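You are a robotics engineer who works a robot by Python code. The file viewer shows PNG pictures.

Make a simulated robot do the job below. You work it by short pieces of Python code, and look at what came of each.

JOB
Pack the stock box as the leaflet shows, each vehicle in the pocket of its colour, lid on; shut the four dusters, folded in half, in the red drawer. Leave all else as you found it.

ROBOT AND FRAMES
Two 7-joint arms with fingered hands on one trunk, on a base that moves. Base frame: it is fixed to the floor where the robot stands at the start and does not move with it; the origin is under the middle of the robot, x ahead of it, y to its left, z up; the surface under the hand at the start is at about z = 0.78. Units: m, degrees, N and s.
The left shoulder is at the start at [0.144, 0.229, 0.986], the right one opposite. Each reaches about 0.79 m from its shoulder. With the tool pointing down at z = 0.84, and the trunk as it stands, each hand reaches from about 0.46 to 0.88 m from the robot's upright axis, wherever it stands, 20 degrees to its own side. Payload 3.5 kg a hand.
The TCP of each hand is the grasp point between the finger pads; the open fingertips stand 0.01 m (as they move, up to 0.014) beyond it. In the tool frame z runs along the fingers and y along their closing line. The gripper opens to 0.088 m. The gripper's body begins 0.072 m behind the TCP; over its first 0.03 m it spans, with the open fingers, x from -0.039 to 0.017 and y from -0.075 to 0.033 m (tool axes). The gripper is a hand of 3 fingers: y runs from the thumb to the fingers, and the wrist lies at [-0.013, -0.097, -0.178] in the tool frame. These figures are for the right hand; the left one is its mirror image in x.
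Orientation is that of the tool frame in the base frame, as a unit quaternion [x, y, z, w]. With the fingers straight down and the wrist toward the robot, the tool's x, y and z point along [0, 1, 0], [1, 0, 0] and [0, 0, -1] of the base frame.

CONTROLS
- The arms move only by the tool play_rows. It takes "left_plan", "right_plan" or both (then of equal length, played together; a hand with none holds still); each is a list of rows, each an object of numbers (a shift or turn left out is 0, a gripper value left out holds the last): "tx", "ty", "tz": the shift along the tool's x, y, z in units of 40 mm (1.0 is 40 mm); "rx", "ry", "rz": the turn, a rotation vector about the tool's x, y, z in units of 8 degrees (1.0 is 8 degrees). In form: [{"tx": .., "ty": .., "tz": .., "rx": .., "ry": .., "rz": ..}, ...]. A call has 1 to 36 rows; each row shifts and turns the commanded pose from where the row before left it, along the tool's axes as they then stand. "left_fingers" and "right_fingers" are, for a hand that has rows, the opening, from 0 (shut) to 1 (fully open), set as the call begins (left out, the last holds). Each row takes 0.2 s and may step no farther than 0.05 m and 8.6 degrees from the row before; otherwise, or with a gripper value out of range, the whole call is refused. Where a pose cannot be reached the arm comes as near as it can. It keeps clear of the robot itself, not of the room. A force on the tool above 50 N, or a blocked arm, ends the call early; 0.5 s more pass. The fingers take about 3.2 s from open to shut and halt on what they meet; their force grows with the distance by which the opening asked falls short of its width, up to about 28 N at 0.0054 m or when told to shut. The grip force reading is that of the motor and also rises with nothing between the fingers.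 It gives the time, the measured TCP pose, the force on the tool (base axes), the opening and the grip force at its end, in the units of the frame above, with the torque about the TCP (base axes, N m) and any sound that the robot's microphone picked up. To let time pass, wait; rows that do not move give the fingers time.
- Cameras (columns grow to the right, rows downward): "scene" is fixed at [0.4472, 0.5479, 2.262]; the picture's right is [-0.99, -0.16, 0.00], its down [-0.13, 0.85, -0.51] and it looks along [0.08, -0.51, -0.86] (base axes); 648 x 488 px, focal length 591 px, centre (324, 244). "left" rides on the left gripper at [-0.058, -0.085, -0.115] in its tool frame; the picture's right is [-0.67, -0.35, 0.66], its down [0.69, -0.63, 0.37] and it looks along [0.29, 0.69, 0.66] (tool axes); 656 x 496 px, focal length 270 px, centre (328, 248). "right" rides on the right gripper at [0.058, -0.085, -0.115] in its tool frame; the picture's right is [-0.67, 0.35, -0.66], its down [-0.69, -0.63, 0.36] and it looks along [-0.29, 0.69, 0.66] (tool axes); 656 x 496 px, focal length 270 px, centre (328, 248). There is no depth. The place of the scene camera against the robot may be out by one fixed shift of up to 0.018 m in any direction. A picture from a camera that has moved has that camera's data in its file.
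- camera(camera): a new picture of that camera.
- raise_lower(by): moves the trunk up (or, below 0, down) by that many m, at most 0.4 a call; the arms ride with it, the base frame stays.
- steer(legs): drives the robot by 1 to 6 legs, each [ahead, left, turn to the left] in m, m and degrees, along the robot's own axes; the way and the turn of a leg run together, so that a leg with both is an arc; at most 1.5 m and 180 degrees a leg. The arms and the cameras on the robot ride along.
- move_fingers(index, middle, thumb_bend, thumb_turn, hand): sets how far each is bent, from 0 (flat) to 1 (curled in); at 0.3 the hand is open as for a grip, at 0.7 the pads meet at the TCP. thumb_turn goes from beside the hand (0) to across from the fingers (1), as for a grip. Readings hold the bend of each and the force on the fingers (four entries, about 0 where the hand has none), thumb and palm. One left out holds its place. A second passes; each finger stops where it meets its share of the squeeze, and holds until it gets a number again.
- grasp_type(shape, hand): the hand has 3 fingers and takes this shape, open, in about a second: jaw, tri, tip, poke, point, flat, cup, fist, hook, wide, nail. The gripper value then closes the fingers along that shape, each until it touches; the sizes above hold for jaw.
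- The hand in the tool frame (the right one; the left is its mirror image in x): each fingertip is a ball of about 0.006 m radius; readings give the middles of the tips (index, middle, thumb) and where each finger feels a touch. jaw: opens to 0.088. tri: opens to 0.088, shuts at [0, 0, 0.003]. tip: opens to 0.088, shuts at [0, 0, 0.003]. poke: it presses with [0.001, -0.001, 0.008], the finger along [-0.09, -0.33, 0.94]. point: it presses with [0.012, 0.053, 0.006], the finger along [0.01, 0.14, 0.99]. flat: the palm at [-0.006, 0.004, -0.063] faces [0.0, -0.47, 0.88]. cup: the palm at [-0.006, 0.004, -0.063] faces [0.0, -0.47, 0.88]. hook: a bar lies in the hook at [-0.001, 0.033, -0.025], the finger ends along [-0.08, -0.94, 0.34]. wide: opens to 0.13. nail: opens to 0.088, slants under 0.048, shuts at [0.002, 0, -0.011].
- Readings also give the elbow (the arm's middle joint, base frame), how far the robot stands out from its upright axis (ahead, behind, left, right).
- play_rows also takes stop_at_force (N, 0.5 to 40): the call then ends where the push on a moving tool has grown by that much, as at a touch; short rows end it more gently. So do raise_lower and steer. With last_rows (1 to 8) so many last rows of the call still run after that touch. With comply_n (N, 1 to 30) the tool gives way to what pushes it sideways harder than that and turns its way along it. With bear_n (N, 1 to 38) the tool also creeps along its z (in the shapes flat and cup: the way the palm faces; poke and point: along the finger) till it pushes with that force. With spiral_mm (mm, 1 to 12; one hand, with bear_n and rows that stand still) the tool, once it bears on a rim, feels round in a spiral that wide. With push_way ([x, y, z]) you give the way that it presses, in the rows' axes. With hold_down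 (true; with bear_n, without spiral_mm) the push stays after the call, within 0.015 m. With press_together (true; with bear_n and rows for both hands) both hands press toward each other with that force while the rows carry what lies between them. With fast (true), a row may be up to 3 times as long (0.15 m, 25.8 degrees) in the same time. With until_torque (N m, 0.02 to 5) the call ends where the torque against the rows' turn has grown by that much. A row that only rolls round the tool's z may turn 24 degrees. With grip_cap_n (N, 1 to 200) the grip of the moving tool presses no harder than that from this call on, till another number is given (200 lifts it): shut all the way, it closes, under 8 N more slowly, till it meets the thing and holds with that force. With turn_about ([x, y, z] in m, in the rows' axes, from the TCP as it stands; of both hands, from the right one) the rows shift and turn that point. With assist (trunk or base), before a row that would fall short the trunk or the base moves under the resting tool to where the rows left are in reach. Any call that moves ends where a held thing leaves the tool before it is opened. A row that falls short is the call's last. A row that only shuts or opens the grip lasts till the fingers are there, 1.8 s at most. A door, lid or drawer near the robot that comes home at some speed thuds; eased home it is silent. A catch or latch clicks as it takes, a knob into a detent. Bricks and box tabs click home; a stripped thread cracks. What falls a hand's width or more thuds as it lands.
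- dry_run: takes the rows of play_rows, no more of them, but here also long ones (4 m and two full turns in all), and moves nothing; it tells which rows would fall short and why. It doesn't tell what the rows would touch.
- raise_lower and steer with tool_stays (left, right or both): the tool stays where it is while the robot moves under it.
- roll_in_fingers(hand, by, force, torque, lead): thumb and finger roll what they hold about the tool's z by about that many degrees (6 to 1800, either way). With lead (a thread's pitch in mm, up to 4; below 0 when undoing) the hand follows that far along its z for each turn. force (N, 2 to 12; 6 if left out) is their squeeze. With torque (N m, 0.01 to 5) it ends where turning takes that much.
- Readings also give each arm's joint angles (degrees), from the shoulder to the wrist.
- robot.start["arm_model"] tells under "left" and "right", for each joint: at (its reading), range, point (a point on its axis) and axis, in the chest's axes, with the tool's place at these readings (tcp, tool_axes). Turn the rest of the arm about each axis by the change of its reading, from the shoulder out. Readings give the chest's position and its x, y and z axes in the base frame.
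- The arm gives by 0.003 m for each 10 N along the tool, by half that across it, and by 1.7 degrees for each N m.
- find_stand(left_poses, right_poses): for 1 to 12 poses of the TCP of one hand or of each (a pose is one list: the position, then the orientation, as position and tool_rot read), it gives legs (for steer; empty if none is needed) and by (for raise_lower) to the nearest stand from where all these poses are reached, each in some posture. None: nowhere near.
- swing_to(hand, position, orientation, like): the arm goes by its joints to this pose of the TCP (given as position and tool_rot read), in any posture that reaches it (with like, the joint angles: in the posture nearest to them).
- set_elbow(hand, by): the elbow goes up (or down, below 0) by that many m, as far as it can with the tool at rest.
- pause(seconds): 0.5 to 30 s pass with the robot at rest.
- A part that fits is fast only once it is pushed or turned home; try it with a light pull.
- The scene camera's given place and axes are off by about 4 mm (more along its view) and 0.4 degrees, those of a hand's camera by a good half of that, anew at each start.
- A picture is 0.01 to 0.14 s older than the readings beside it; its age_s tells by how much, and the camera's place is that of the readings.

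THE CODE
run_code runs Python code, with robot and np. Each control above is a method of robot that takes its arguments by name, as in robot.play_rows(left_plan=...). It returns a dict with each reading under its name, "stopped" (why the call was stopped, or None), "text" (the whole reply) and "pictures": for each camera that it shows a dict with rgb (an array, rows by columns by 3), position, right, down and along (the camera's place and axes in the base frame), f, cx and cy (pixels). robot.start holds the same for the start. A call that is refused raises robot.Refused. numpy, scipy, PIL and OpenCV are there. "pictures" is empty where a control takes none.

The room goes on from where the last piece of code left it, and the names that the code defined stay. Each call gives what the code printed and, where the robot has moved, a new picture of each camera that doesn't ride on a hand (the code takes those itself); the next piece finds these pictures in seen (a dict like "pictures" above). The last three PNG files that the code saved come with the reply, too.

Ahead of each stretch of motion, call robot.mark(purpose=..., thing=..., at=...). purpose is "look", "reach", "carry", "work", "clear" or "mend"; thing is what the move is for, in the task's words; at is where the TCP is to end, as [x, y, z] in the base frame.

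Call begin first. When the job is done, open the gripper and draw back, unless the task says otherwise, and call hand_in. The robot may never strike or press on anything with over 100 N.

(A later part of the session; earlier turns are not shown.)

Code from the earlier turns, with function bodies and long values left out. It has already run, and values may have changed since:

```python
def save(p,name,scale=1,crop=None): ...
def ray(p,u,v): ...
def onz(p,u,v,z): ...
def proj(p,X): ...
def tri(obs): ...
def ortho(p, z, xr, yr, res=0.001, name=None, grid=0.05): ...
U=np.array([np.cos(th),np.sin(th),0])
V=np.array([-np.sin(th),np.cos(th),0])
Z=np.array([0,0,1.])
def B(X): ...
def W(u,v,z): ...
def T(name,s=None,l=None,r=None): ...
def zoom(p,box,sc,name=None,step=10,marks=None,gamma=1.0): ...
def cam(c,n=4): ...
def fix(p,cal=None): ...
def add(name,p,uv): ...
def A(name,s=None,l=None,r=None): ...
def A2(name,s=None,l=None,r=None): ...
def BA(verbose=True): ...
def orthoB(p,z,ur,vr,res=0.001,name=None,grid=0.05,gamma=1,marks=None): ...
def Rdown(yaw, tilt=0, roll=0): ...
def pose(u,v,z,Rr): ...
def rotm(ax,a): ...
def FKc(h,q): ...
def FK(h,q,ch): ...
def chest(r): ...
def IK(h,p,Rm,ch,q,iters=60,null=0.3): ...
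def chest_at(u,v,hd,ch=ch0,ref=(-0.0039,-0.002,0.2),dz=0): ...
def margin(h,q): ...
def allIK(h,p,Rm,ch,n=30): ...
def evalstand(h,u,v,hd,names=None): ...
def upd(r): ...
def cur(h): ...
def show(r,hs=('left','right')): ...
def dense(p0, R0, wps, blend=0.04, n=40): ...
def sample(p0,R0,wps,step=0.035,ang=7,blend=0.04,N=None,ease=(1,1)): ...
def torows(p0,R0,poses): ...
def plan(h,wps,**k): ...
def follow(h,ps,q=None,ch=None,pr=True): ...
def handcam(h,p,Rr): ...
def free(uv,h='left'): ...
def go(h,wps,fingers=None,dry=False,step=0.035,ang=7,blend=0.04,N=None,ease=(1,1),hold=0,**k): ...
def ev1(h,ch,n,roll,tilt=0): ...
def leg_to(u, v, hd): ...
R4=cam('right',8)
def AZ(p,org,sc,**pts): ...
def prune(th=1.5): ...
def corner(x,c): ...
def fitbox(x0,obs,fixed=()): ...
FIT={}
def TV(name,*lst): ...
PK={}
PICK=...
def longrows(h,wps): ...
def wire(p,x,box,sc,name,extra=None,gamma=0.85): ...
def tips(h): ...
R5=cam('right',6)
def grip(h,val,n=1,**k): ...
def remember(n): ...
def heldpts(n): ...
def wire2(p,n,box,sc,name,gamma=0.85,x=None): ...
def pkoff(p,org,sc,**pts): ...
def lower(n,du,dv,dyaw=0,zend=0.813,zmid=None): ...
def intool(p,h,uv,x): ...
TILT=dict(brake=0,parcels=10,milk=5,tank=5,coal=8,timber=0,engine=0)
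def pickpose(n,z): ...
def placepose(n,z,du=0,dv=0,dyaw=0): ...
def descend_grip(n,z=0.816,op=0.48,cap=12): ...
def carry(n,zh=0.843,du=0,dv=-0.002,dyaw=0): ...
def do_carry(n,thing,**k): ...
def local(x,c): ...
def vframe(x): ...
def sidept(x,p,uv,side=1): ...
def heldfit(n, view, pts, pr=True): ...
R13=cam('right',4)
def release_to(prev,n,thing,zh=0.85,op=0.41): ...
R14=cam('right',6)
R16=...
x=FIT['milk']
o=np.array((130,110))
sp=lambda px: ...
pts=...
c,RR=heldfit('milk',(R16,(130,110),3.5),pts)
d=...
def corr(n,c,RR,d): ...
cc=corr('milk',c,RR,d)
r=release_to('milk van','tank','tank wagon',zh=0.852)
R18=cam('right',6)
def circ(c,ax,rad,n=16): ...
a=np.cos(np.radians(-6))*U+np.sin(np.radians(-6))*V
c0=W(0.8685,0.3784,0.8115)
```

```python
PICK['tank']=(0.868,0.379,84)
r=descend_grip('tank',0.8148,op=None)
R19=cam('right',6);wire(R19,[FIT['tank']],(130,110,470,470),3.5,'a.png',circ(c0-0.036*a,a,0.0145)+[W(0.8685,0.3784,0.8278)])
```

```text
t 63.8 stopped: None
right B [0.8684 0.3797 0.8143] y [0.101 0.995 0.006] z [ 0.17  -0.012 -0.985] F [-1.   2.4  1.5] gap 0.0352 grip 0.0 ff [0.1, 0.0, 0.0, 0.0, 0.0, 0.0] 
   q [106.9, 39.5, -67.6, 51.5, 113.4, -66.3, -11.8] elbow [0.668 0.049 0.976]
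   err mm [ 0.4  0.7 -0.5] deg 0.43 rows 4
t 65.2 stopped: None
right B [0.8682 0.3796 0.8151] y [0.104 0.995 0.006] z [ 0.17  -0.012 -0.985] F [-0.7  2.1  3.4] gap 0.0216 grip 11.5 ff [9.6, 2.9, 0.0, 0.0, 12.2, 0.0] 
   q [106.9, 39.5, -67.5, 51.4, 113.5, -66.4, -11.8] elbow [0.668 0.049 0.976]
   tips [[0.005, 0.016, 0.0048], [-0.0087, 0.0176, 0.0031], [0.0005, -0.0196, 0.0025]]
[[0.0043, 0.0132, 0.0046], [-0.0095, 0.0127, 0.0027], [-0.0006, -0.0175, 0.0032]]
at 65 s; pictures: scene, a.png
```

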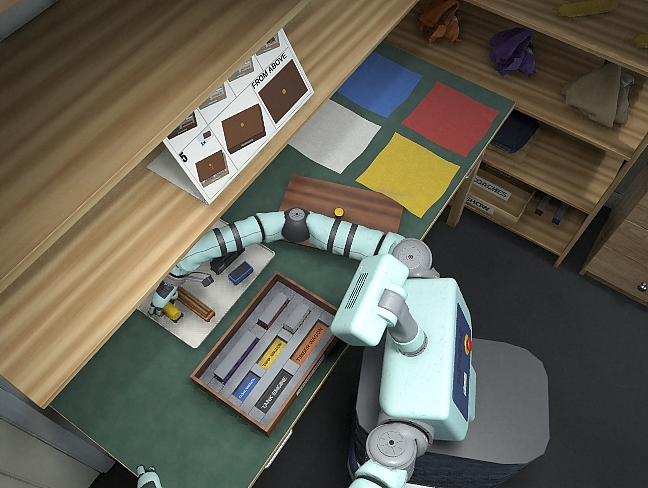

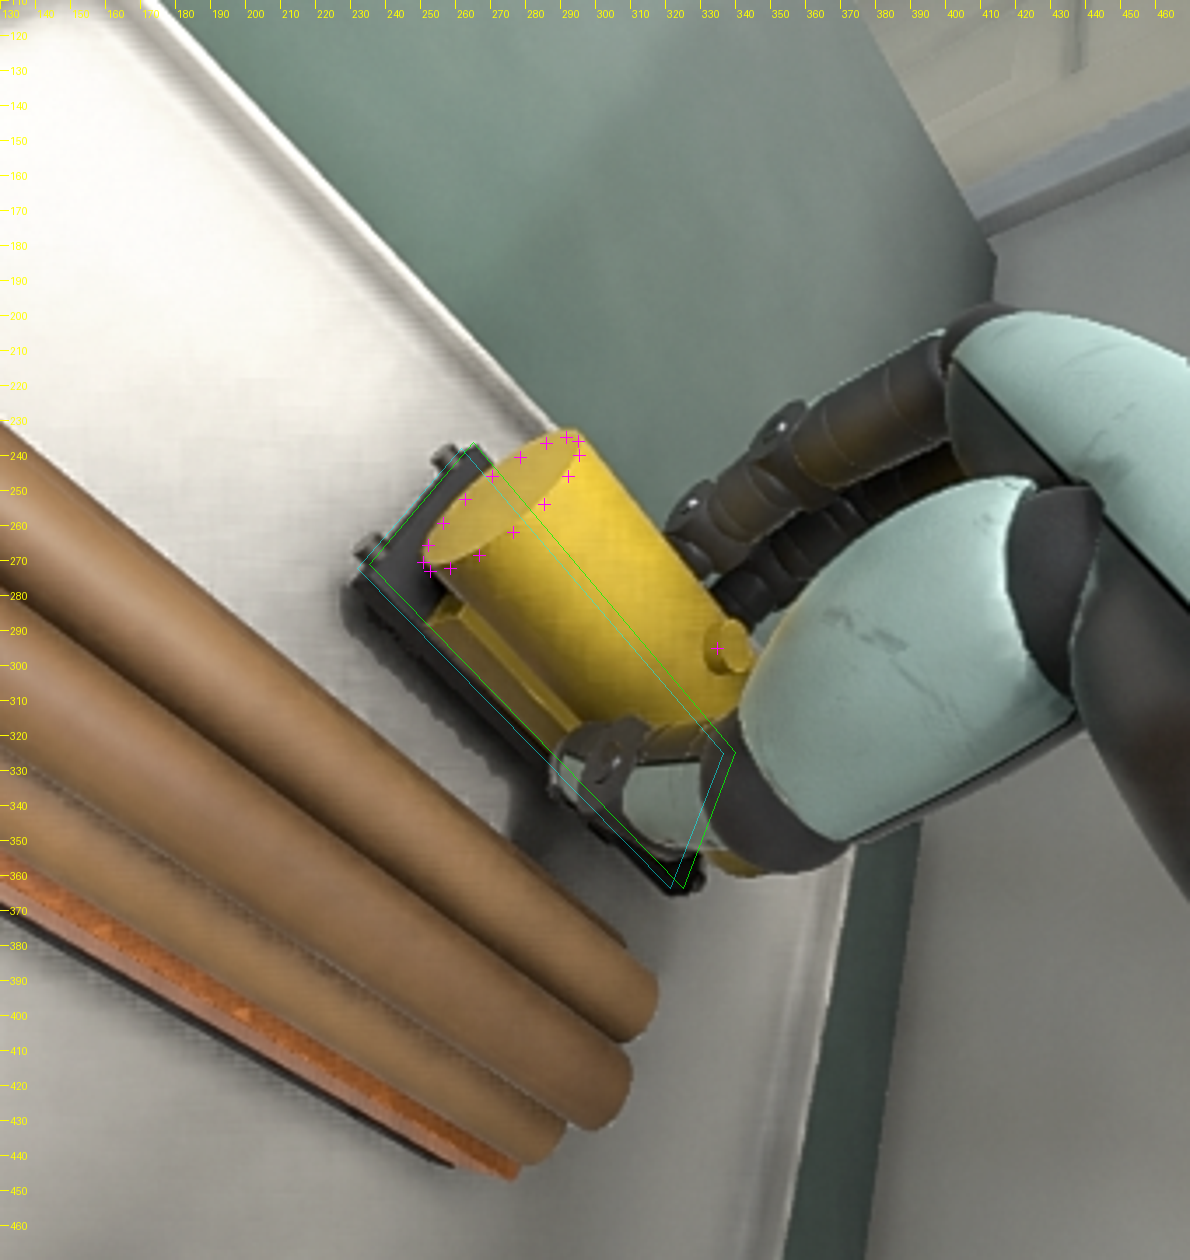

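```python
r=do_carry('tank','tank wagon',du=0.0005,dv=-0.0025)
if r: R20=cam('right',6);wire2(R20,'tank',(130,110,470,470),3.5,'a.png');print(r['right_fingertips'])
```

```text
every row is in reach
t 69.7 stopped: None
right B [0.5696 0.3151 0.8407] y [1.    0.005 0.004] z [ 0.005 -0.175 -0.985] F [-1.4  1.   0.4] gap 0.0216 grip 12.4 ff [9.2, 3.1, 0.0, 0.1, 12.3, 0.1] 
   q [153.7, 30.4, -109.2, 113.9, 127.3, -98.2, 156.4] elbow [0.562 0.109 1.179]
   err mm [ 0.9 -0.9 -1.9] deg 0.26 rows 17
[[0.005, 0.016, 0.0048], [-0.0087, 0.0176, 0.0031], [0.0005, -0.0196, 0.0025]]
at 70 s; pictures: scene, a.png
```

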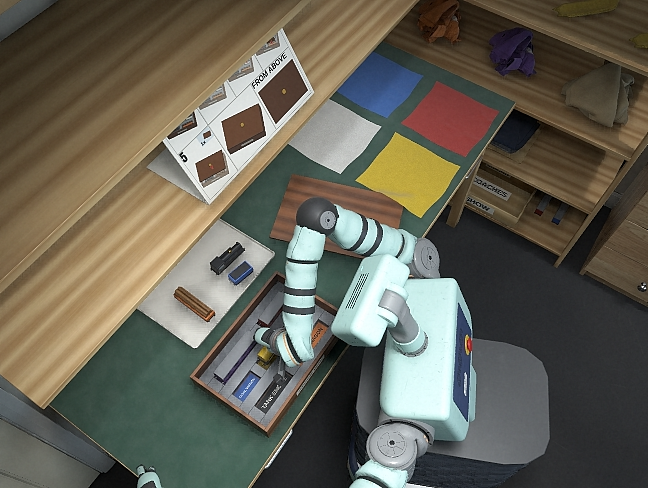

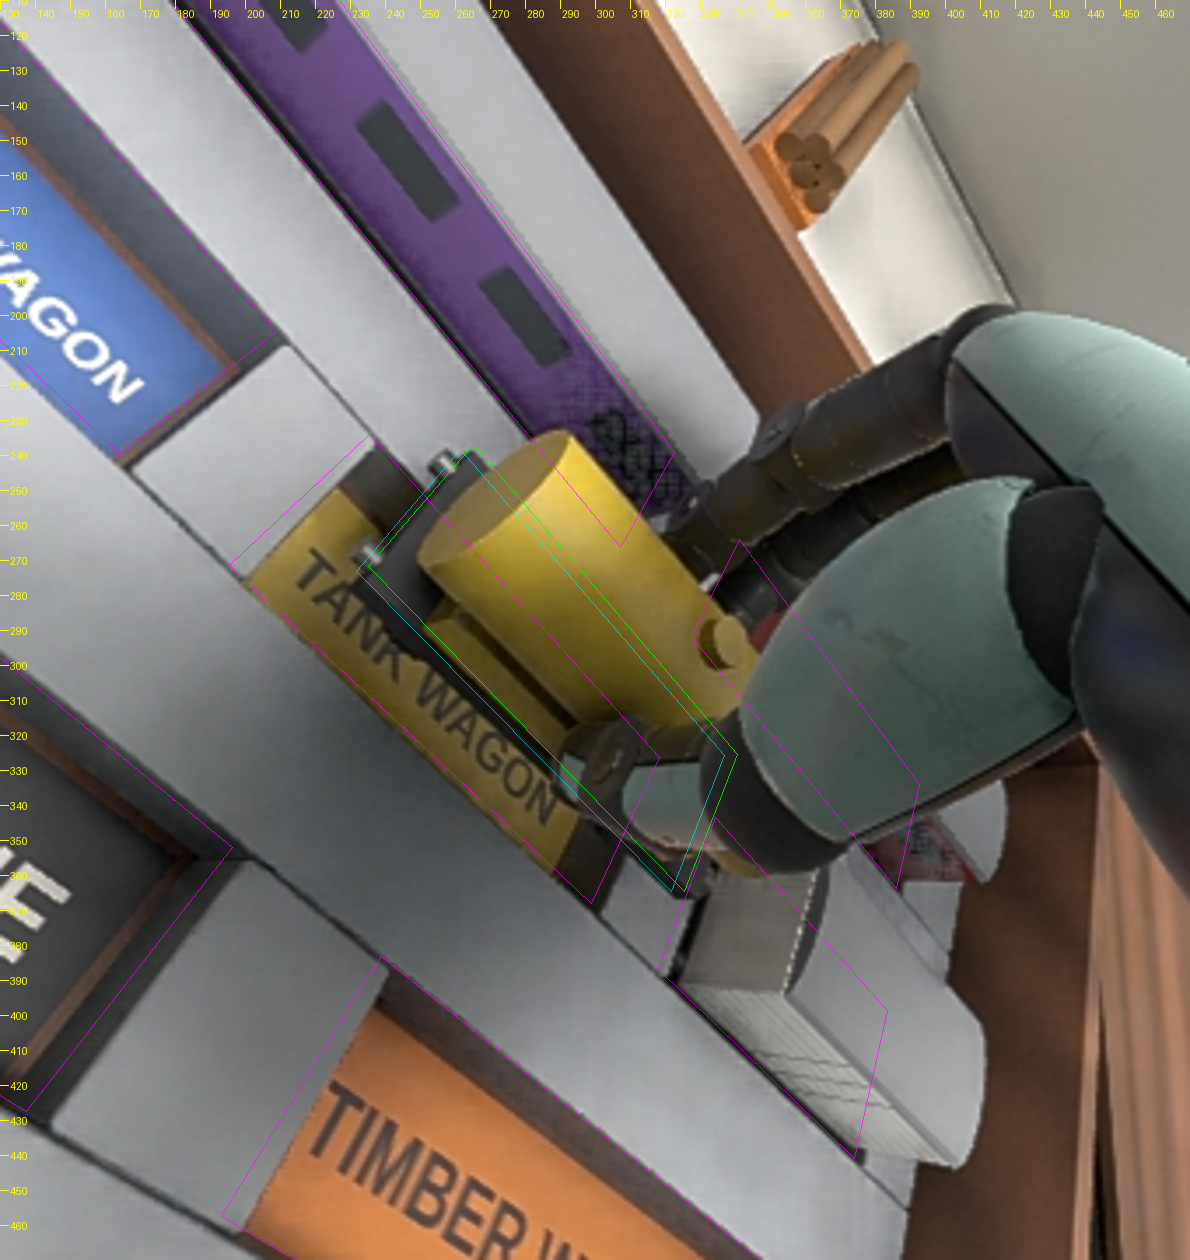

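```python
x=FIT['tank']
pts=[(local(x,(-1,1,1)),(477,449)),(local(x,(-1,-1,0)),(353,580)),(local(x,(1,-1,0)),(672,893)),(np.array([0,0,0.8305-0.8155]),(723,640))]
c,RR=heldfit('tank',(R20,(130,110),3.5),pts)
d=pkoff(R20,(130,110),3.5,tankNL=(240,577),tankFL=(380,445),tankNR=(601,913),coalFR=(288,344),coalNR=(130,468),engFR=(250,860),timbFL=(390,968));print(PK['tank']+d)
cc=corr('tank',c,RR,d)
if max(abs(cc[0]),abs(cc[1]))<0.005 and abs(cc[2])<3:
    r=lower('tank',*cc,0.8145);R21=cam('right',4);wire2(R21,'tank',(130,110,470,470),2.5,'a.png')
```

```text
centre [0.569  0.3145 0.8397] low centre [0.5689 0.3136 0.8157] yaw off -0.43 left end up -2.28 lean to +U 0.23 res 2.2 shift [ 0.6 -0.1 -1.4]
tankNL [-0.2 -2.3  0. ]
tankFL [ 0.2 -2.5  0. ]
tankNR [ 0.  -3.2  0. ]
coalFR [ 0.1 -2.6  0. ]
coalNR [-0.4 -2.3  0. ]
engFR [ 0.2 -3.3  0. ]
timbFL [-0.4 -2.4  0. ]
[0.5682 0.3158 0.8002]
corr [-0.7672  2.0122] 0.5845119571243161
t 71.6 stopped: stopped in row 5 (right hand): the force on the tool changed by as much as was asked; the commanded pose now lies on the row's line, as far along as the tool got
right B [0.5682 0.3171 0.8177] y [1.    0.015 0.003] z [ 0.005 -0.175 -0.985] F [-0.1  0.9  1.1] gap 0.0216 grip 11.5 ff [10.1, 3.1, 0.1, 0.0, 12.6, 0.1] 
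   q [151.5, 28.2, -110.3, 114.1, 124.0, -96.4, 158.1] elbow [0.565 0.12  1.167]
   err mm [-0.6 -0.   3.2] deg 0.05 rows 5
time: 71.6
at 72 s; pictures: scene, a.png
```

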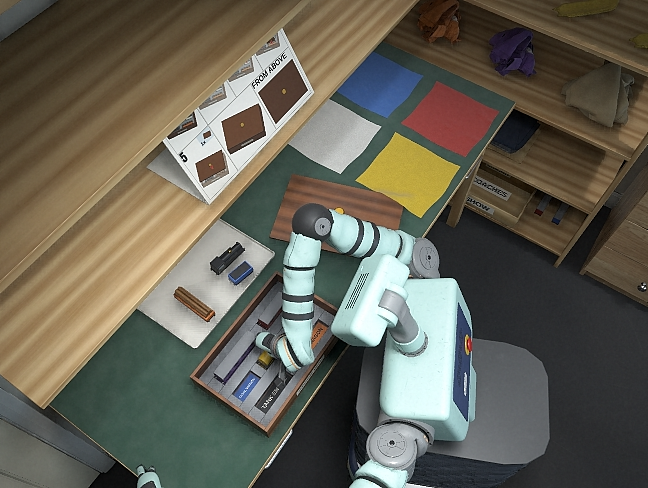

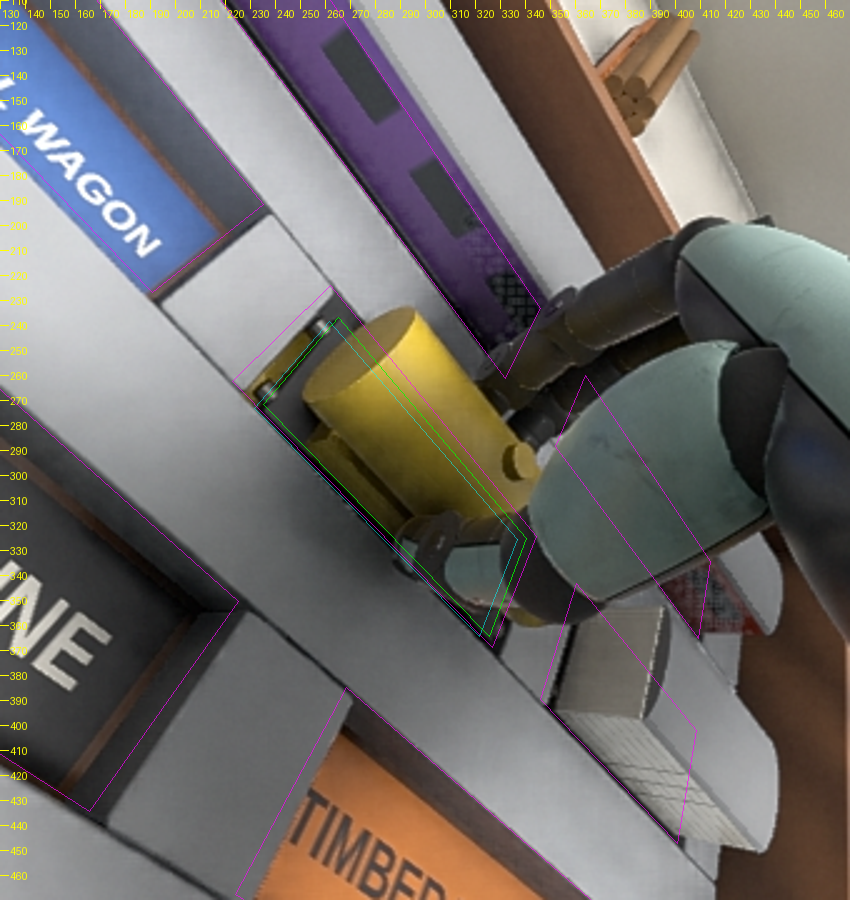

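```python
TILT.update(coal=3)
r=release_to('tank wagon','coal','coal wagon',zh=0.846)
FIT['engine']=np.array([0.839,0.168,np.radians(84.5),0.106,0.0295,0.7978,0.7945])
R22=cam('right',6);wire(R22,[FIT['coal'],FIT['engine']],(130,110,470,470),3.5,'a.png',tips('right'))
```

```text
t 72.9 stopped: None
right B [0.5683 0.317  0.8175] y [1.    0.015 0.003] z [ 0.005 -0.175 -0.985] F [-0.2  0.7  0.7] gap 0.0368 grip 0.0 ff [0.0, 0.0, 0.1, 0.0, 0.0, 0.1] 
   q [151.4, 28.2, -110.4, 114.1, 124.0, -96.4, 158.1] elbow [0.565 0.12  1.167]
   tips [[0.0059, 0.024, 0.0032], [-0.0102, 0.024, 0.0035], [-0.0002, -0.0253, 0.0021]]
every row is in reach
t 75.5 stopped: None
right B [0.7773 0.1846 0.8451] y [ 0.985 -0.166  0.049] z [ 0.048 -0.009 -0.999] F [-2.3  0.2  0.8] gap 0.0368 grip 0.1 ff [0.1, 0.0, 0.1, 0.0, 0.0, 0.0] 
   q [140.8, 67.5, -116.0, 114.8, 99.0, -91.0, 138.5] elbow [ 0.631 -0.078  1.128]
   err mm [ 0.3  0.1 -0.9] deg 0.19 rows 11
at 76 s; pictures: scene, a.png
```

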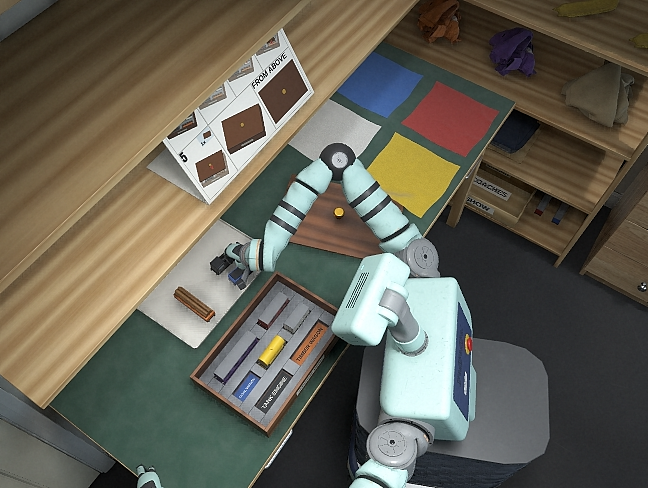

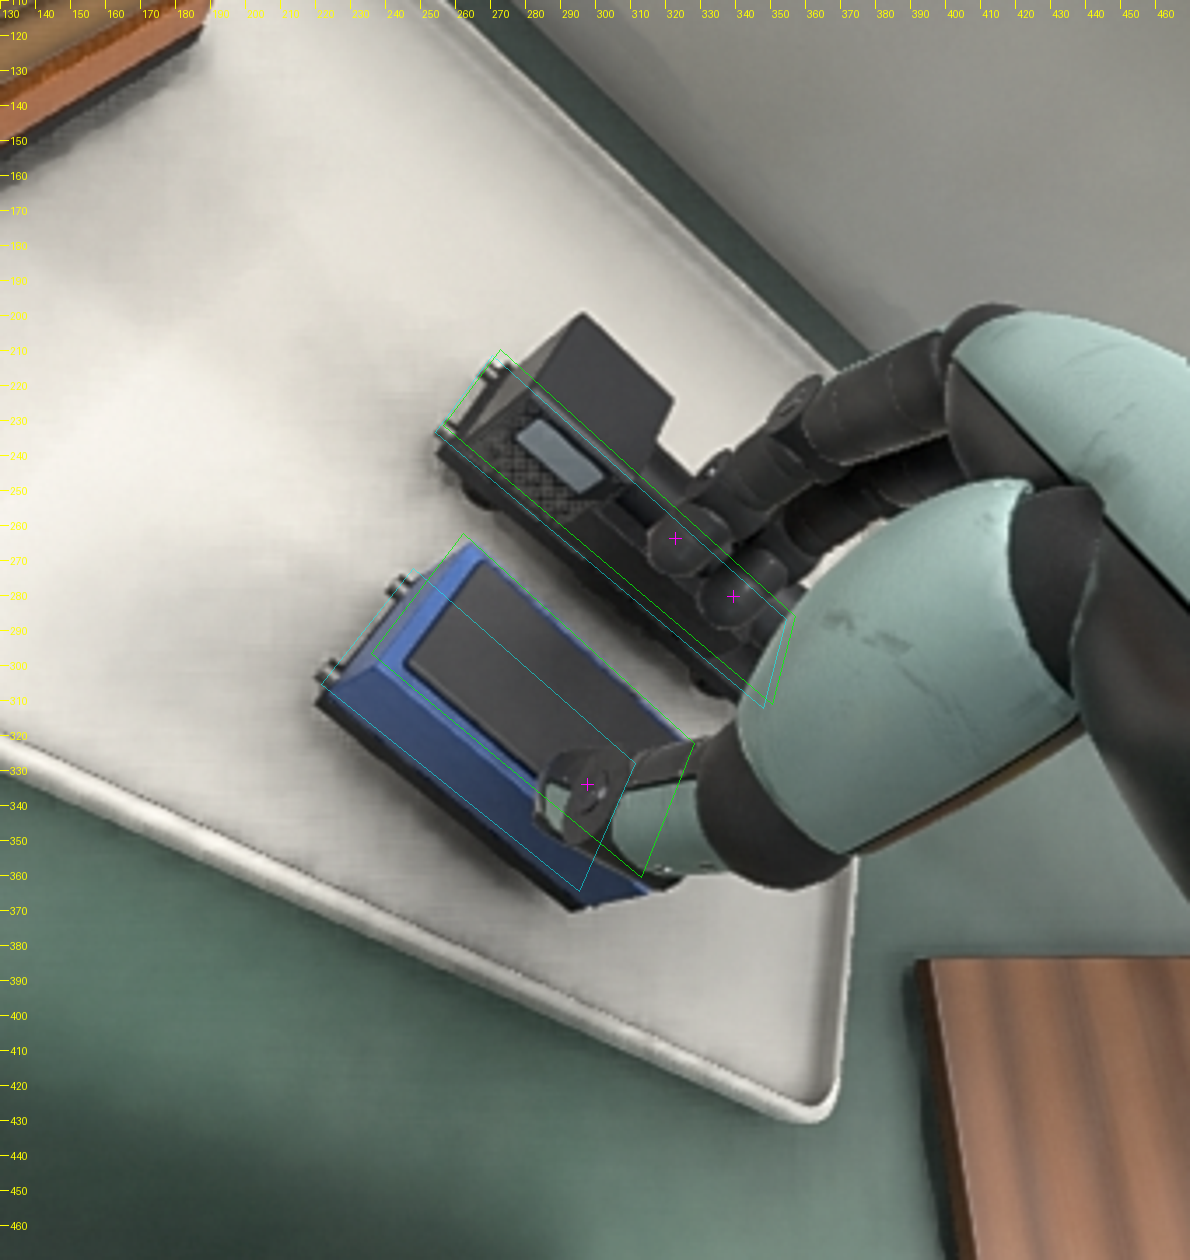

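```python
x0=FIT['coal'].copy();x0[3:]=[0.0645,0.0295,0.8160,0.7975]
FIT['coal']=fitbox(x0,[((R22,(130,110),3.5),[((1,1,1),(381,665)),((1,1,0),(326,694)),((1,-1,1),(474,543)),((-1,1,0),(591,904))])],fixed=(3,4,5,6))
x=FIT['coal'];PICK['coal']=(x[0],x[1],np.degrees(x[2])-90)
r=descend_grip('coal',0.812,op=None)
R23=cam('right',6);wire(R23,[FIT['coal'],FIT['engine']],(130,110,470,470),3.5,'a.png',tips('right'))
```

```text
u 0.7754 v 0.1822 yaw 80.2 L 0.0645 W 0.0295 zt 0.8160 zb 0.7975 rms 0.48 max 1.1
t 77.3 stopped: None
right B [0.775  0.1823 0.8123] y [ 0.984 -0.172  0.055] z [ 0.054 -0.009 -0.999] F [0.6 0.9 1.1] gap 0.0368 grip 0.2 ff [0.1, 0.0, 0.1, 0.0, 0.0, 0.0] 
   q [137.0, 66.3, -117.1, 116.2, 93.9, -89.5, 142.8] elbow [ 0.64  -0.073  1.114]
   err mm [-0.5  0.1  0.3] deg 0.16 rows 3
t 78.7 stopped: None
right B [0.775  0.1823 0.8122] y [ 0.984 -0.172  0.054] z [ 0.053 -0.01  -0.999] F [0.6 0.9 1.1] gap 0.0272 grip 12.0 ff [6.3, 4.2, 0.1, 0.0, 10.5, 0.0] 
   q [137.0, 66.3, -117.0, 116.2, 93.9, -89.5, 142.7] elbow [ 0.64  -0.073  1.114]
   tips [[0.0048, 0.0189, 0.0035], [-0.0108, 0.0188, 0.0035], [0.0007, -0.0188, 0.0025]]
[[0.0046, 0.0161, 0.0032], [-0.009, 0.0154, 0.0026], [-0.0013, -0.0153, 0.0029]]
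at 79 s; pictures: scene, a.png
```

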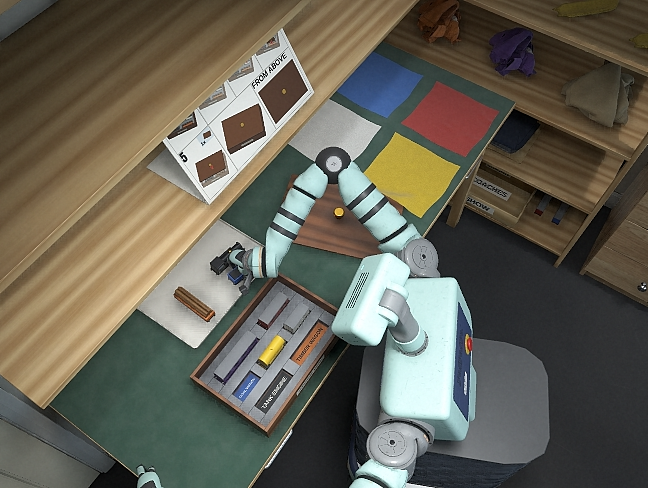

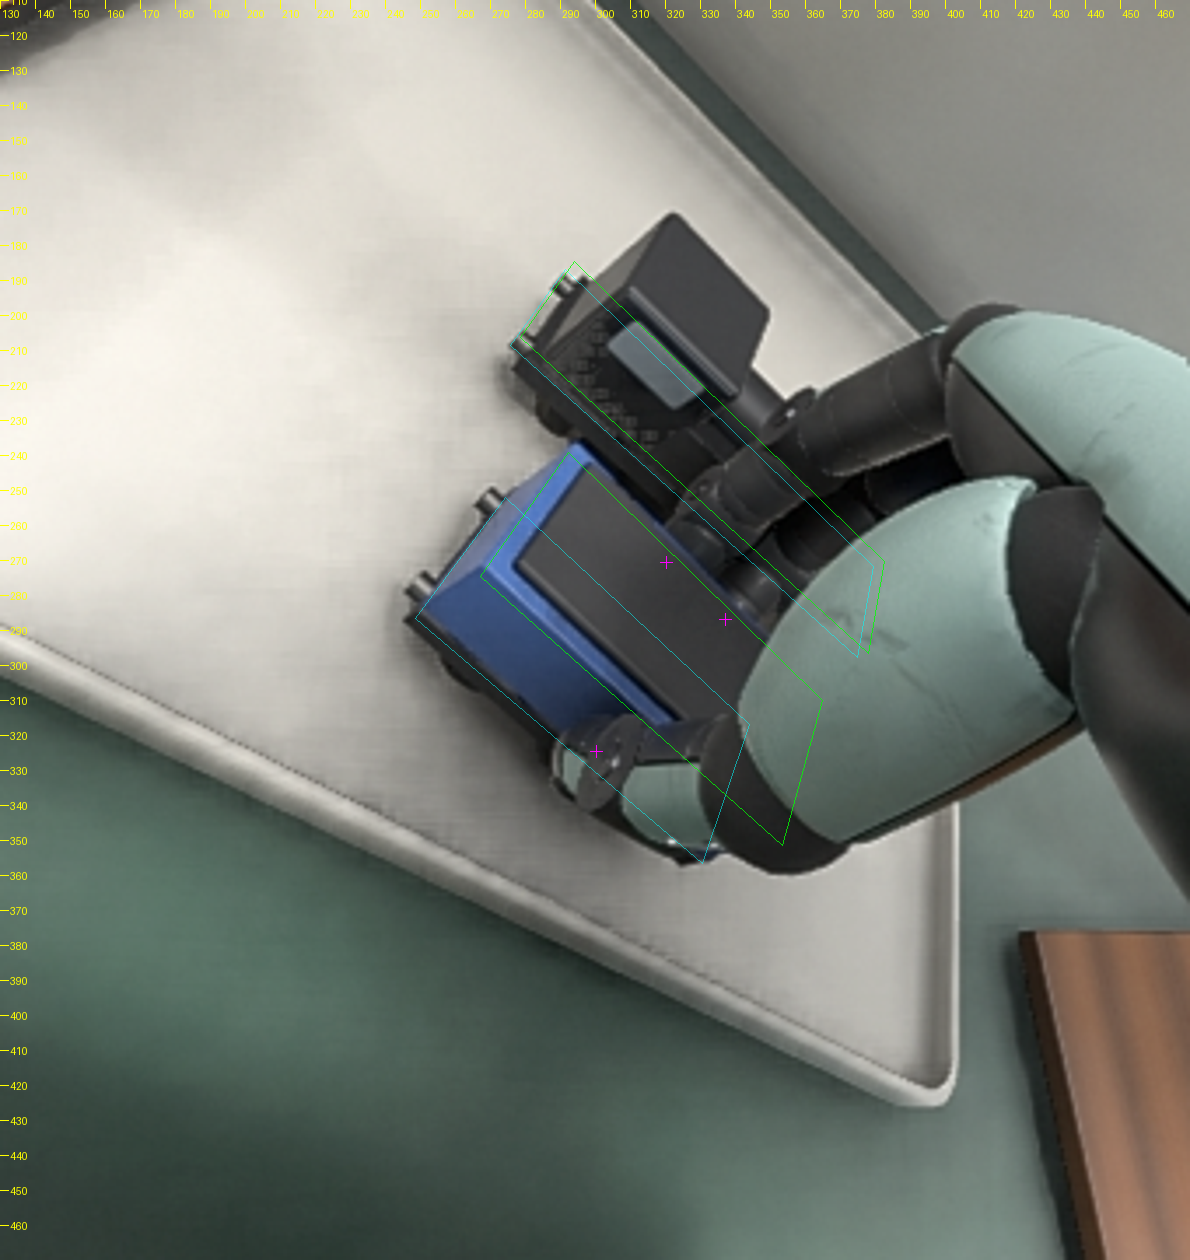

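```python
r=do_carry('coal','coal wagon',du=-0.0005,dv=-0.0025)
if r: R24=cam('right',6);wire2(R24,'coal',(130,110,470,470),3.5,'a.png');print(r['right_fingertips'])
```

```text
every row is in reach
t 82.2 stopped: None
right B [0.5676 0.422  0.8394] y [0.999 0.004 0.05 ] z [ 0.05   0.001 -0.999] F [-1.4  0.1  0.1] gap 0.0268 grip 12.1 ff [6.3, 4.8, 0.0, 0.0, 11.0, 0.0] 
   q [150.4, 18.1, -106.9, 95.2, 121.1, -94.8, 156.4] elbow [0.54  0.165 1.151]
   err mm [ 0.2  0.2 -0.3] deg 0.16 rows 16
[[0.0034, 0.0187, 0.0028], [-0.0087, 0.0191, 0.0029], [0.0001, -0.0207, 0.0019]]
at 82 s; pictures: scene, a.png
```

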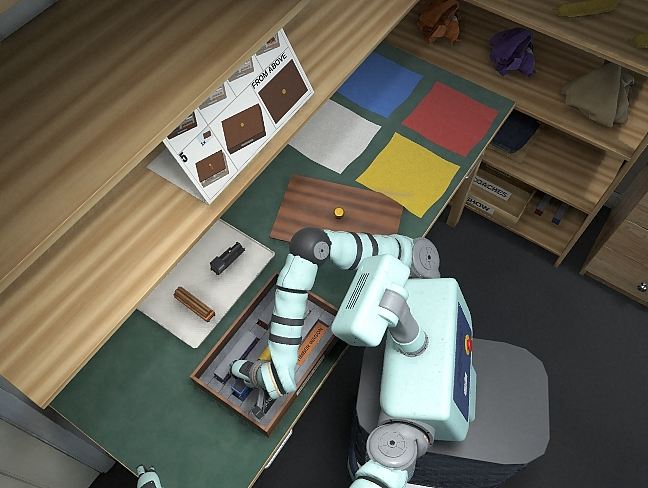

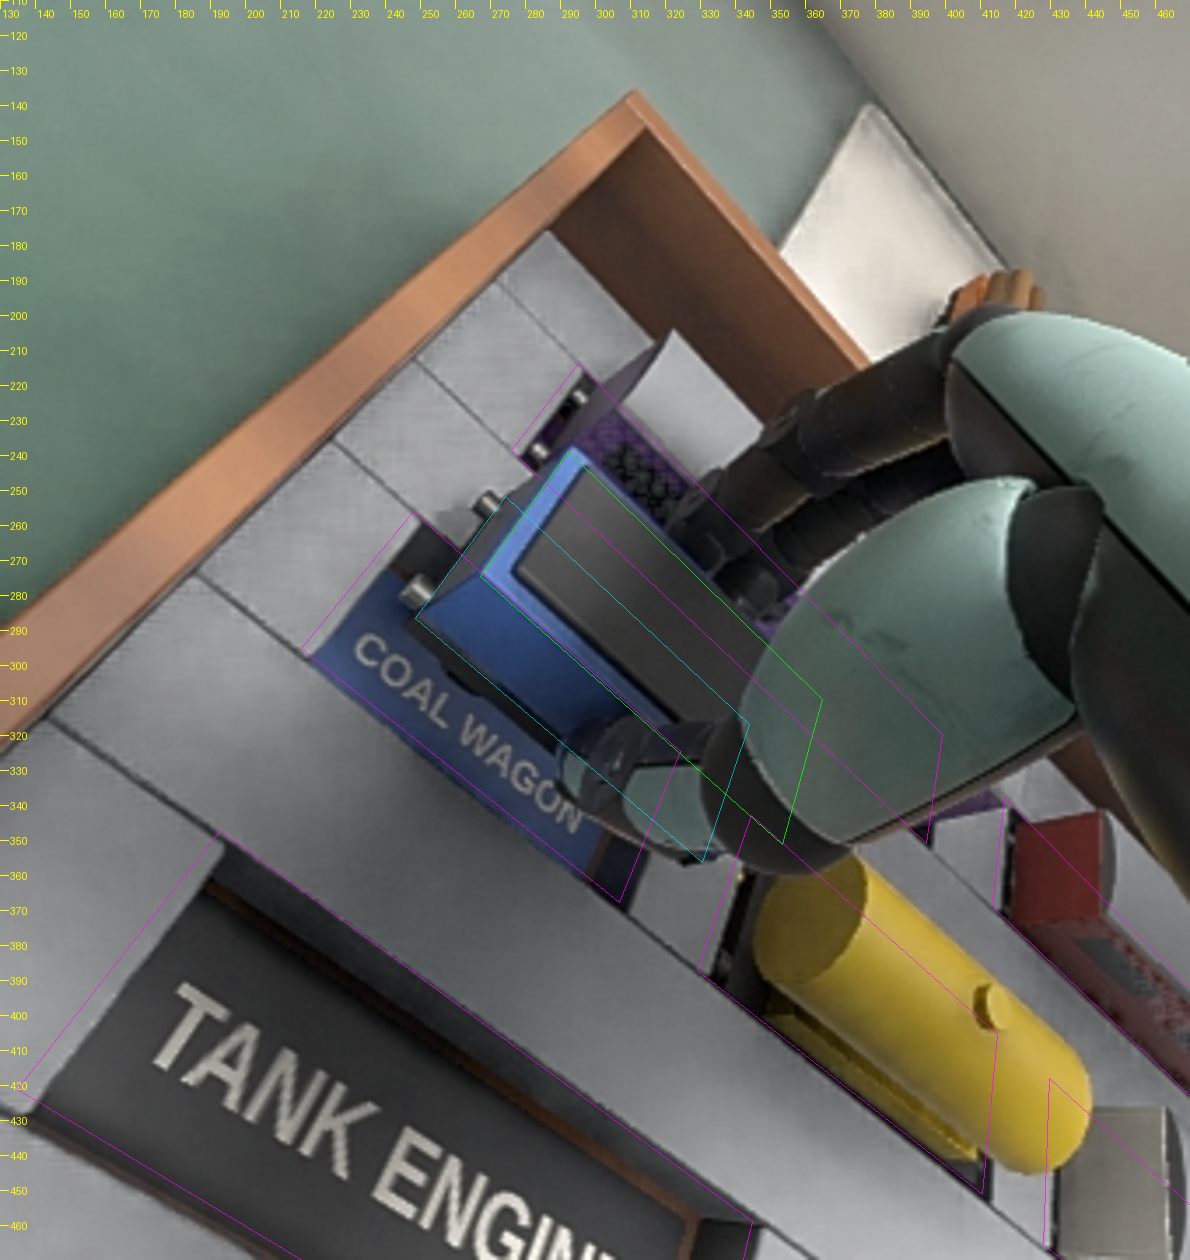

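```python
x=FIT['coal']
pts=[(local(x,(1,1,1)),(484,574)),(local(x,(1,-1,1)),(574,447)),(local(x,(1,1,0)),(416,617)),(local(x,(-1,1,0)),(703,861))]
c,RR=heldfit('coal',(R24,(130,110),3.5),pts)
d=pkoff(R24,(130,110),3.5,coalNL=(312,657),coalFL=(422,521),coalNR=(628,912),tankNL=(706,976),engFL=(226,843),engFR=(762,1227),parcNL=(520,457));print(PK['coal']+d)
cc=corr('coal',c,RR,d)
if max(abs(cc[0]),abs(cc[1]))<0.005 and abs(cc[2])<3:
    r=lower('coal',*cc,0.8118);print(r['right_fingertips']);R25=cam('right',4);wire2(R25,'coal',(130,110,470,470),2.5,'a.png')
```

```text
centre [0.5679 0.4221 0.8435] low centre [0.568  0.4225 0.8195] yaw off 0.47 left end up 0.89 lean to +U -0.12 res 0.6 shift [-0.2  0.1  0.8]
coalNL [-0.  -2.2  0. ]
coalFL [-0.3 -2.3  0. ]
coalNR [-0.4 -2.4  0. ]
tankNL [ 0.1 -2.4  0. ]
engFL [-0.8 -1.7  0. ]
engFR [ 0.1 -2.6  0. ]
parcNL [ 0.3 -2.2  0. ]
[0.5678 0.422  0.8003]
corr [-0.1705 -0.4096] -0.3220257137625476
t 84.1 stopped: stopped in row 5 (right hand): the force on the tool changed by as much as was asked; the commanded pose now lies on the row's line, as far along as the tool got
right B [0.5672 0.4214 0.8149] y [ 0.999 -0.006  0.05 ] z [ 0.05   0.001 -0.999] F [0.5 2.3 1.2] gap 0.0272 grip 11.9 ff [6.2, 4.6, 0.1, 0.0, 10.9, 0.1] 
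   q [148.5, 16.2, -108.5, 95.3, 118.8, -93.2, 158.6] elbow [0.542 0.173 1.139]
   err mm [-0.2 -0.2  3.1] deg 0.25 rows 5
time: 84.1
[[0.0034, 0.0187, 0.0028], [-0.0087, 0.0191, 0.0029], [-0.0014, -0.0202, 0.0019]]
at 84 s; pictures: scene, a.png
```

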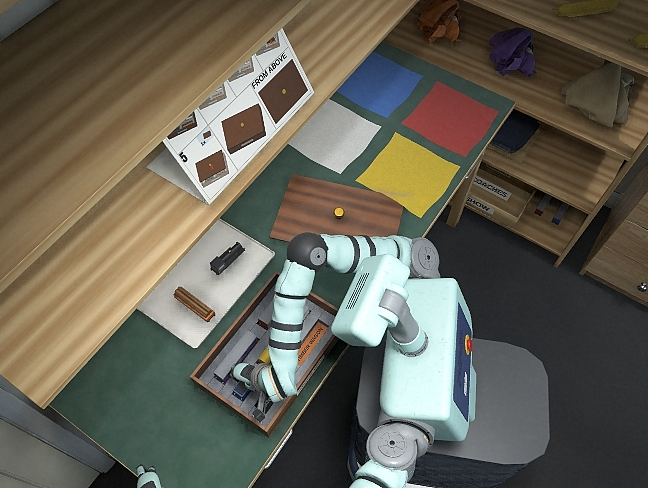

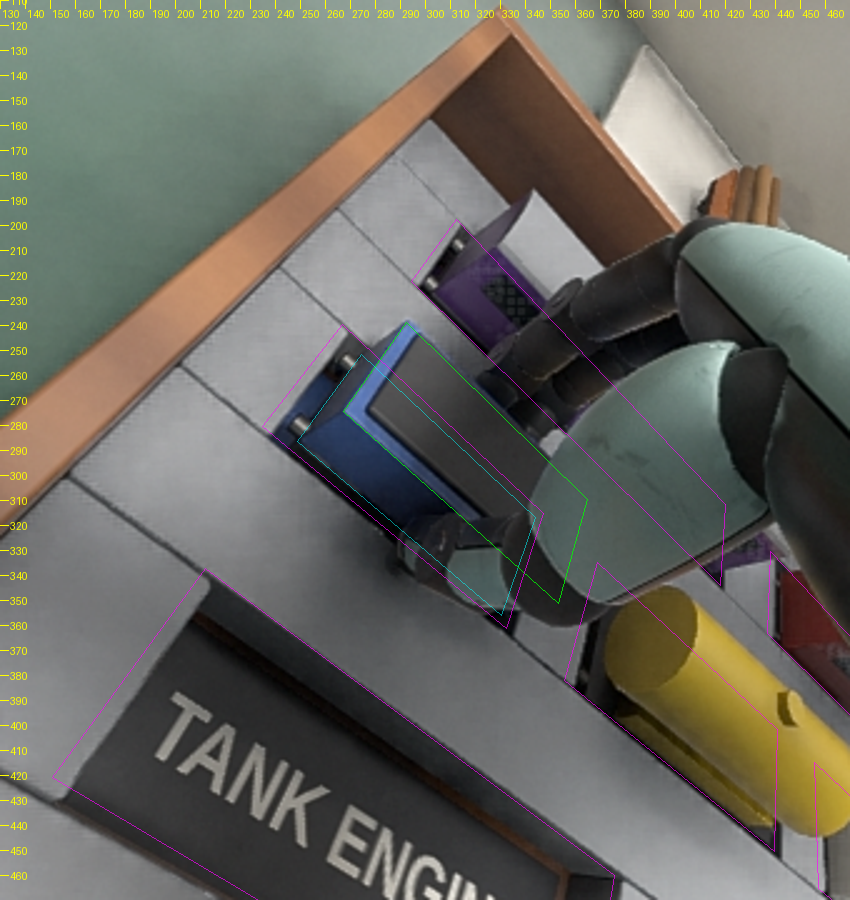

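```python
x0=FIT['engine'].copy()
FIT['engine']=fitbox(x0,[((R22,(130,110),3.5),[((1,1,0),(437,455))]),((R23,(130,110),3.5),[((1,1,0),(512,368))]),((R4,(220,215),5),[((-1,1,0),(257,1212))]),((R5,(130,130),4),[((1,1,0),(495,1090))])],fixed=(3,4,5,6))
x=FIT['engine'];PICK['engine']=(x[0],x[1],np.degrees(x[2])-90)
r=release_to('coal wagon','engine','tank engine',zh=0.853)
R26=cam('right',6);wire(R26,[FIT['engine']],(170,170,420,440),4.5,'a.png',tips('right'),gamma=0.55)
wire(R4,[FIT['engine']],(250,370,350,480),9,'b.png',gamma=0.55)
```

```text
u 0.8357 v 0.1665 yaw 85.2 L 0.1060 W 0.0295 zt 0.7978 zb 0.7945 rms 0.92 max 2.2
t 85.3 stopped: None
right B [0.5676 0.4213 0.8149] y [ 0.999 -0.006  0.049] z [ 0.049 -0.001 -0.999] F [1.  2.3 2.7] gap 0.0356 grip 0.0 ff [0.0, 0.0, 0.1, 0.0, 1.3, 0.0] 
   q [148.4, 16.2, -108.5, 95.3, 118.8, -93.2, 158.5] elbow [0.542 0.173 1.138]
   tips [[0.0055, 0.0231, 0.0031], [-0.0089, 0.0241, 0.0031], [-0.0004, -0.0238, 0.0026]]
every row is in reach
t 88.4 stopped: None
right B [0.8365 0.1667 0.8531] y [ 0.997 -0.077  0.001] z [-0.005 -0.081 -0.997] F [-0.4 -0.1  1.1] gap 0.0368 grip 0.0 ff [0.0, 0.0, 0.1, 0.2, 0.1, 0.1] 
   q [135.4, 69.4, -111.9, 101.3, 100.2, -87.3, 115.4] elbow [ 0.639 -0.087  1.11 ]
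   err mm [0.8 0.3 0.1] deg 0.46 rows 14
at 88 s; pictures: scene, a.png, b.png
```

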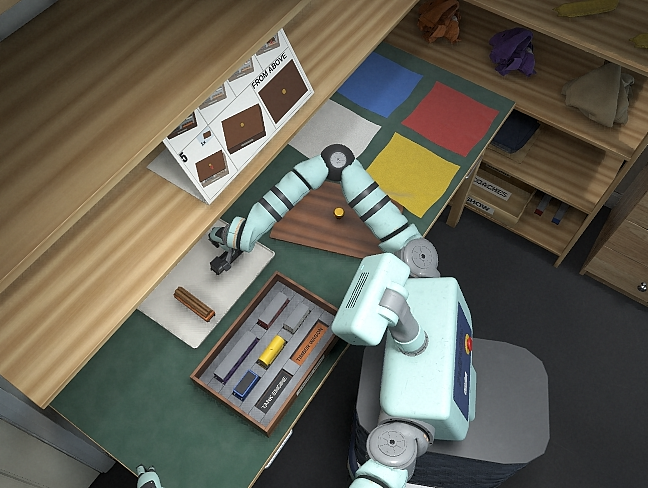

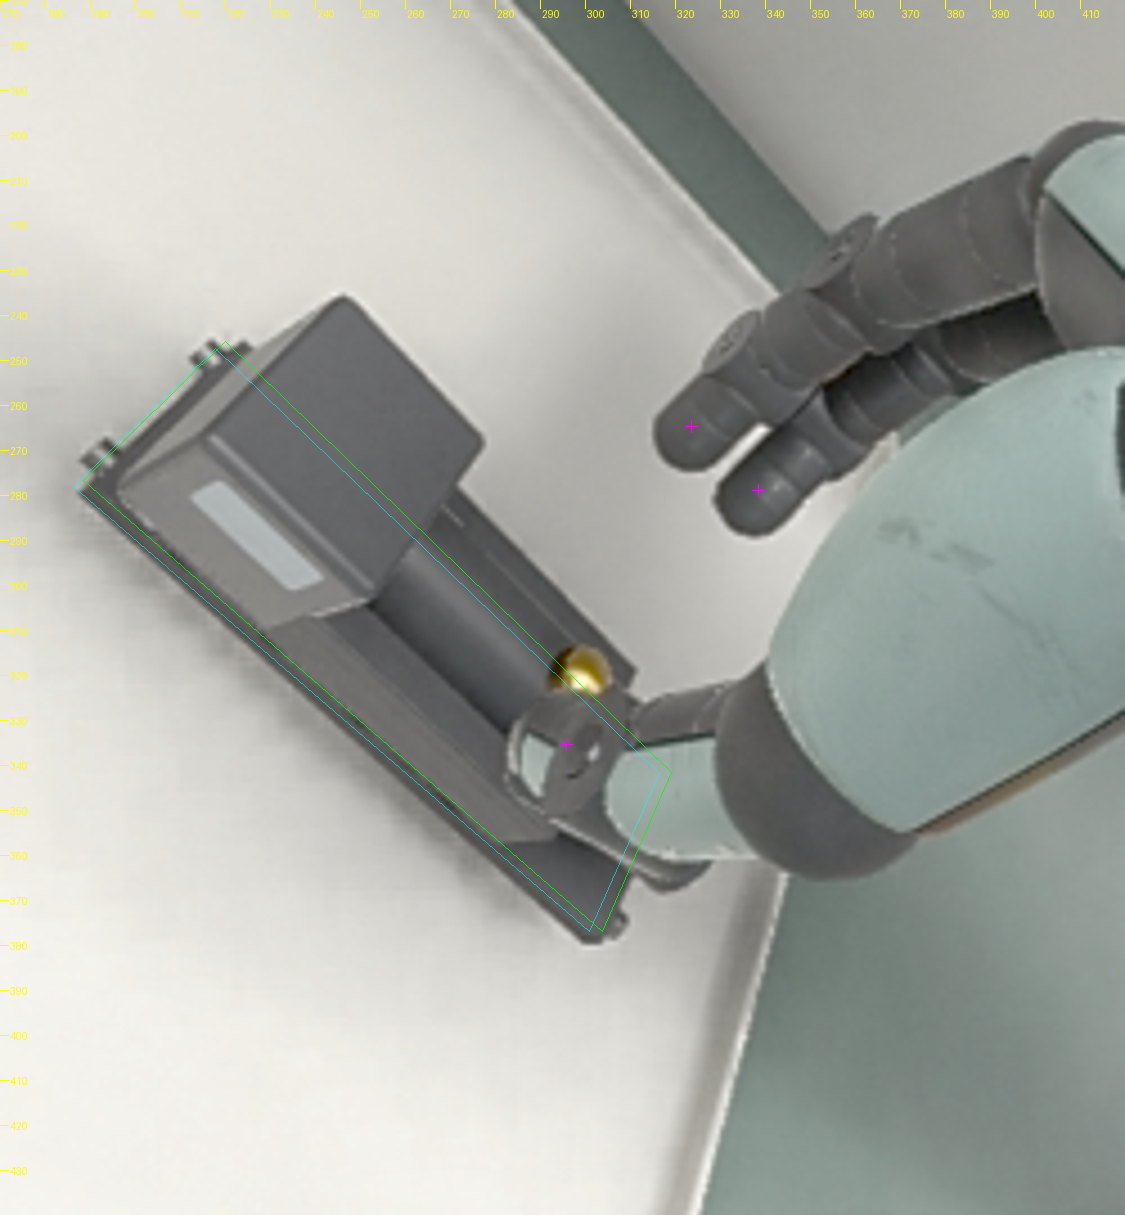

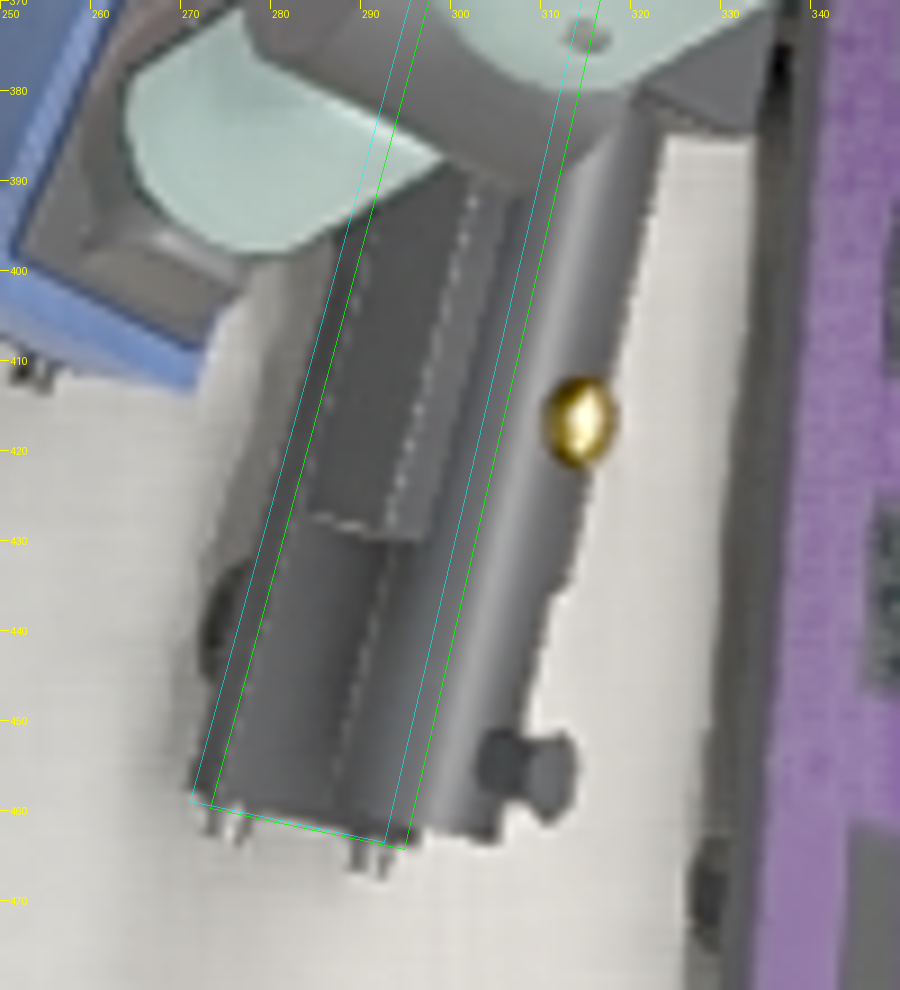

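```python
xo=FIT['engine'].copy()
print('tank top',sidept(xo,R4,(250+385/9,370+538/9))+[0,0,0.8155],'tank bottom',sidept(xo,R4,(250+307/9,370+513/9))+[0,0,0.8155])
FIT['engine']=fitbox(xo,[((R26,(170,170),4.5),[((1,1,0),(77,492)),((-1,1,0),(592,945)),((1,-1,1),(250,345))])],fixed=(3,4,5,6))
x=FIT['engine']
o=np.array((170,170))
for nm,px in [('cab bottom R',(260,627)),('tank top at cab',(315,615)),('tank bottom end',(500,842)),('cab top R',(372,597))]:print(nm,sidept(x,R26,o+np.array(px)/4.5)+[0,0,0.8155])
print('dome',B(onz(fix(R26),170+582/4.5,170+672/4.5,0.8235)),'cab far',B(onz(fix(R26),170+345/4.5,170+294/4.5,0.827)))
```

```text
tank top [-0.0268  0.0148  0.8133] tank bottom [-0.0263  0.0148  0.8004]
u 0.8352 v 0.1649 yaw 84.1 L 0.1060 W 0.0295 zt 0.7978 zb 0.7945 rms 1.08 max 2.8
cab bottom R [0.0238 0.0148 0.7994]
tank top at cab [0.0227 0.0148 0.8132]
tank bottom end [-0.0259  0.0148  0.8   ]
cab top R [0.0225 0.0148 0.8271]
dome [0.8353 0.1539 0.8235] cab far [0.8545 0.2141 0.827 ]
at 88 s; pictures: none, as the robot has not moved
```

```python
TILT.update(engine=-2)
x=FIT['engine'];PICK['engine']=(x[0]+0.0003,x[1]+0.002,np.degrees(x[2])-90)
r=descend_grip('engine',0.8108,op=0.46,cap=15)
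R27=cam('right',6);wire(R27,[FIT['engine']],(170,170,420,440),4.5,'a.png',tips('right'),gamma=0.55)
```

```text
t 90.5 stopped: None
right B [0.8356 0.1672 0.8104] y [ 0.994 -0.108 -0.035] z [-0.045 -0.091 -0.995] F [0.  0.2 2. ] gap 0.04 grip 0.1 ff [0.0, 0.0, 0.1, 0.1, 0.0, 0.0] 
   q [130.8, 66.8, -112.7, 100.1, 98.2, -85.1, 118.0] elbow [ 0.648 -0.075  1.094]
   err mm [ 0.1  0.3 -0.4] deg 0.54 rows 4
t 92.0 stopped: None
right B [0.8357 0.1673 0.8109] y [ 0.994 -0.105 -0.034] z [-0.043 -0.092 -0.995] F [ 0.  -0.1  2.1] gap 0.0244 grip 14.9 ff [8.6, 5.1, 0.0, 0.1, 13.5, 0.0] 
   q [130.9, 66.8, -112.7, 100.1, 98.2, -85.1, 118.1] elbow [ 0.648 -0.075  1.094]
   tips [[0.0051, 0.018, 0.0028], [-0.0089, 0.0176, 0.0025], [-0.0001, -0.0199, 0.0021]]
[[0.0057, 0.0145, 0.0023], [-0.009, 0.0149, 0.0037], [0.0006, -0.0158, 0.0014]]
at 92 s; pictures: scene, a.png
```

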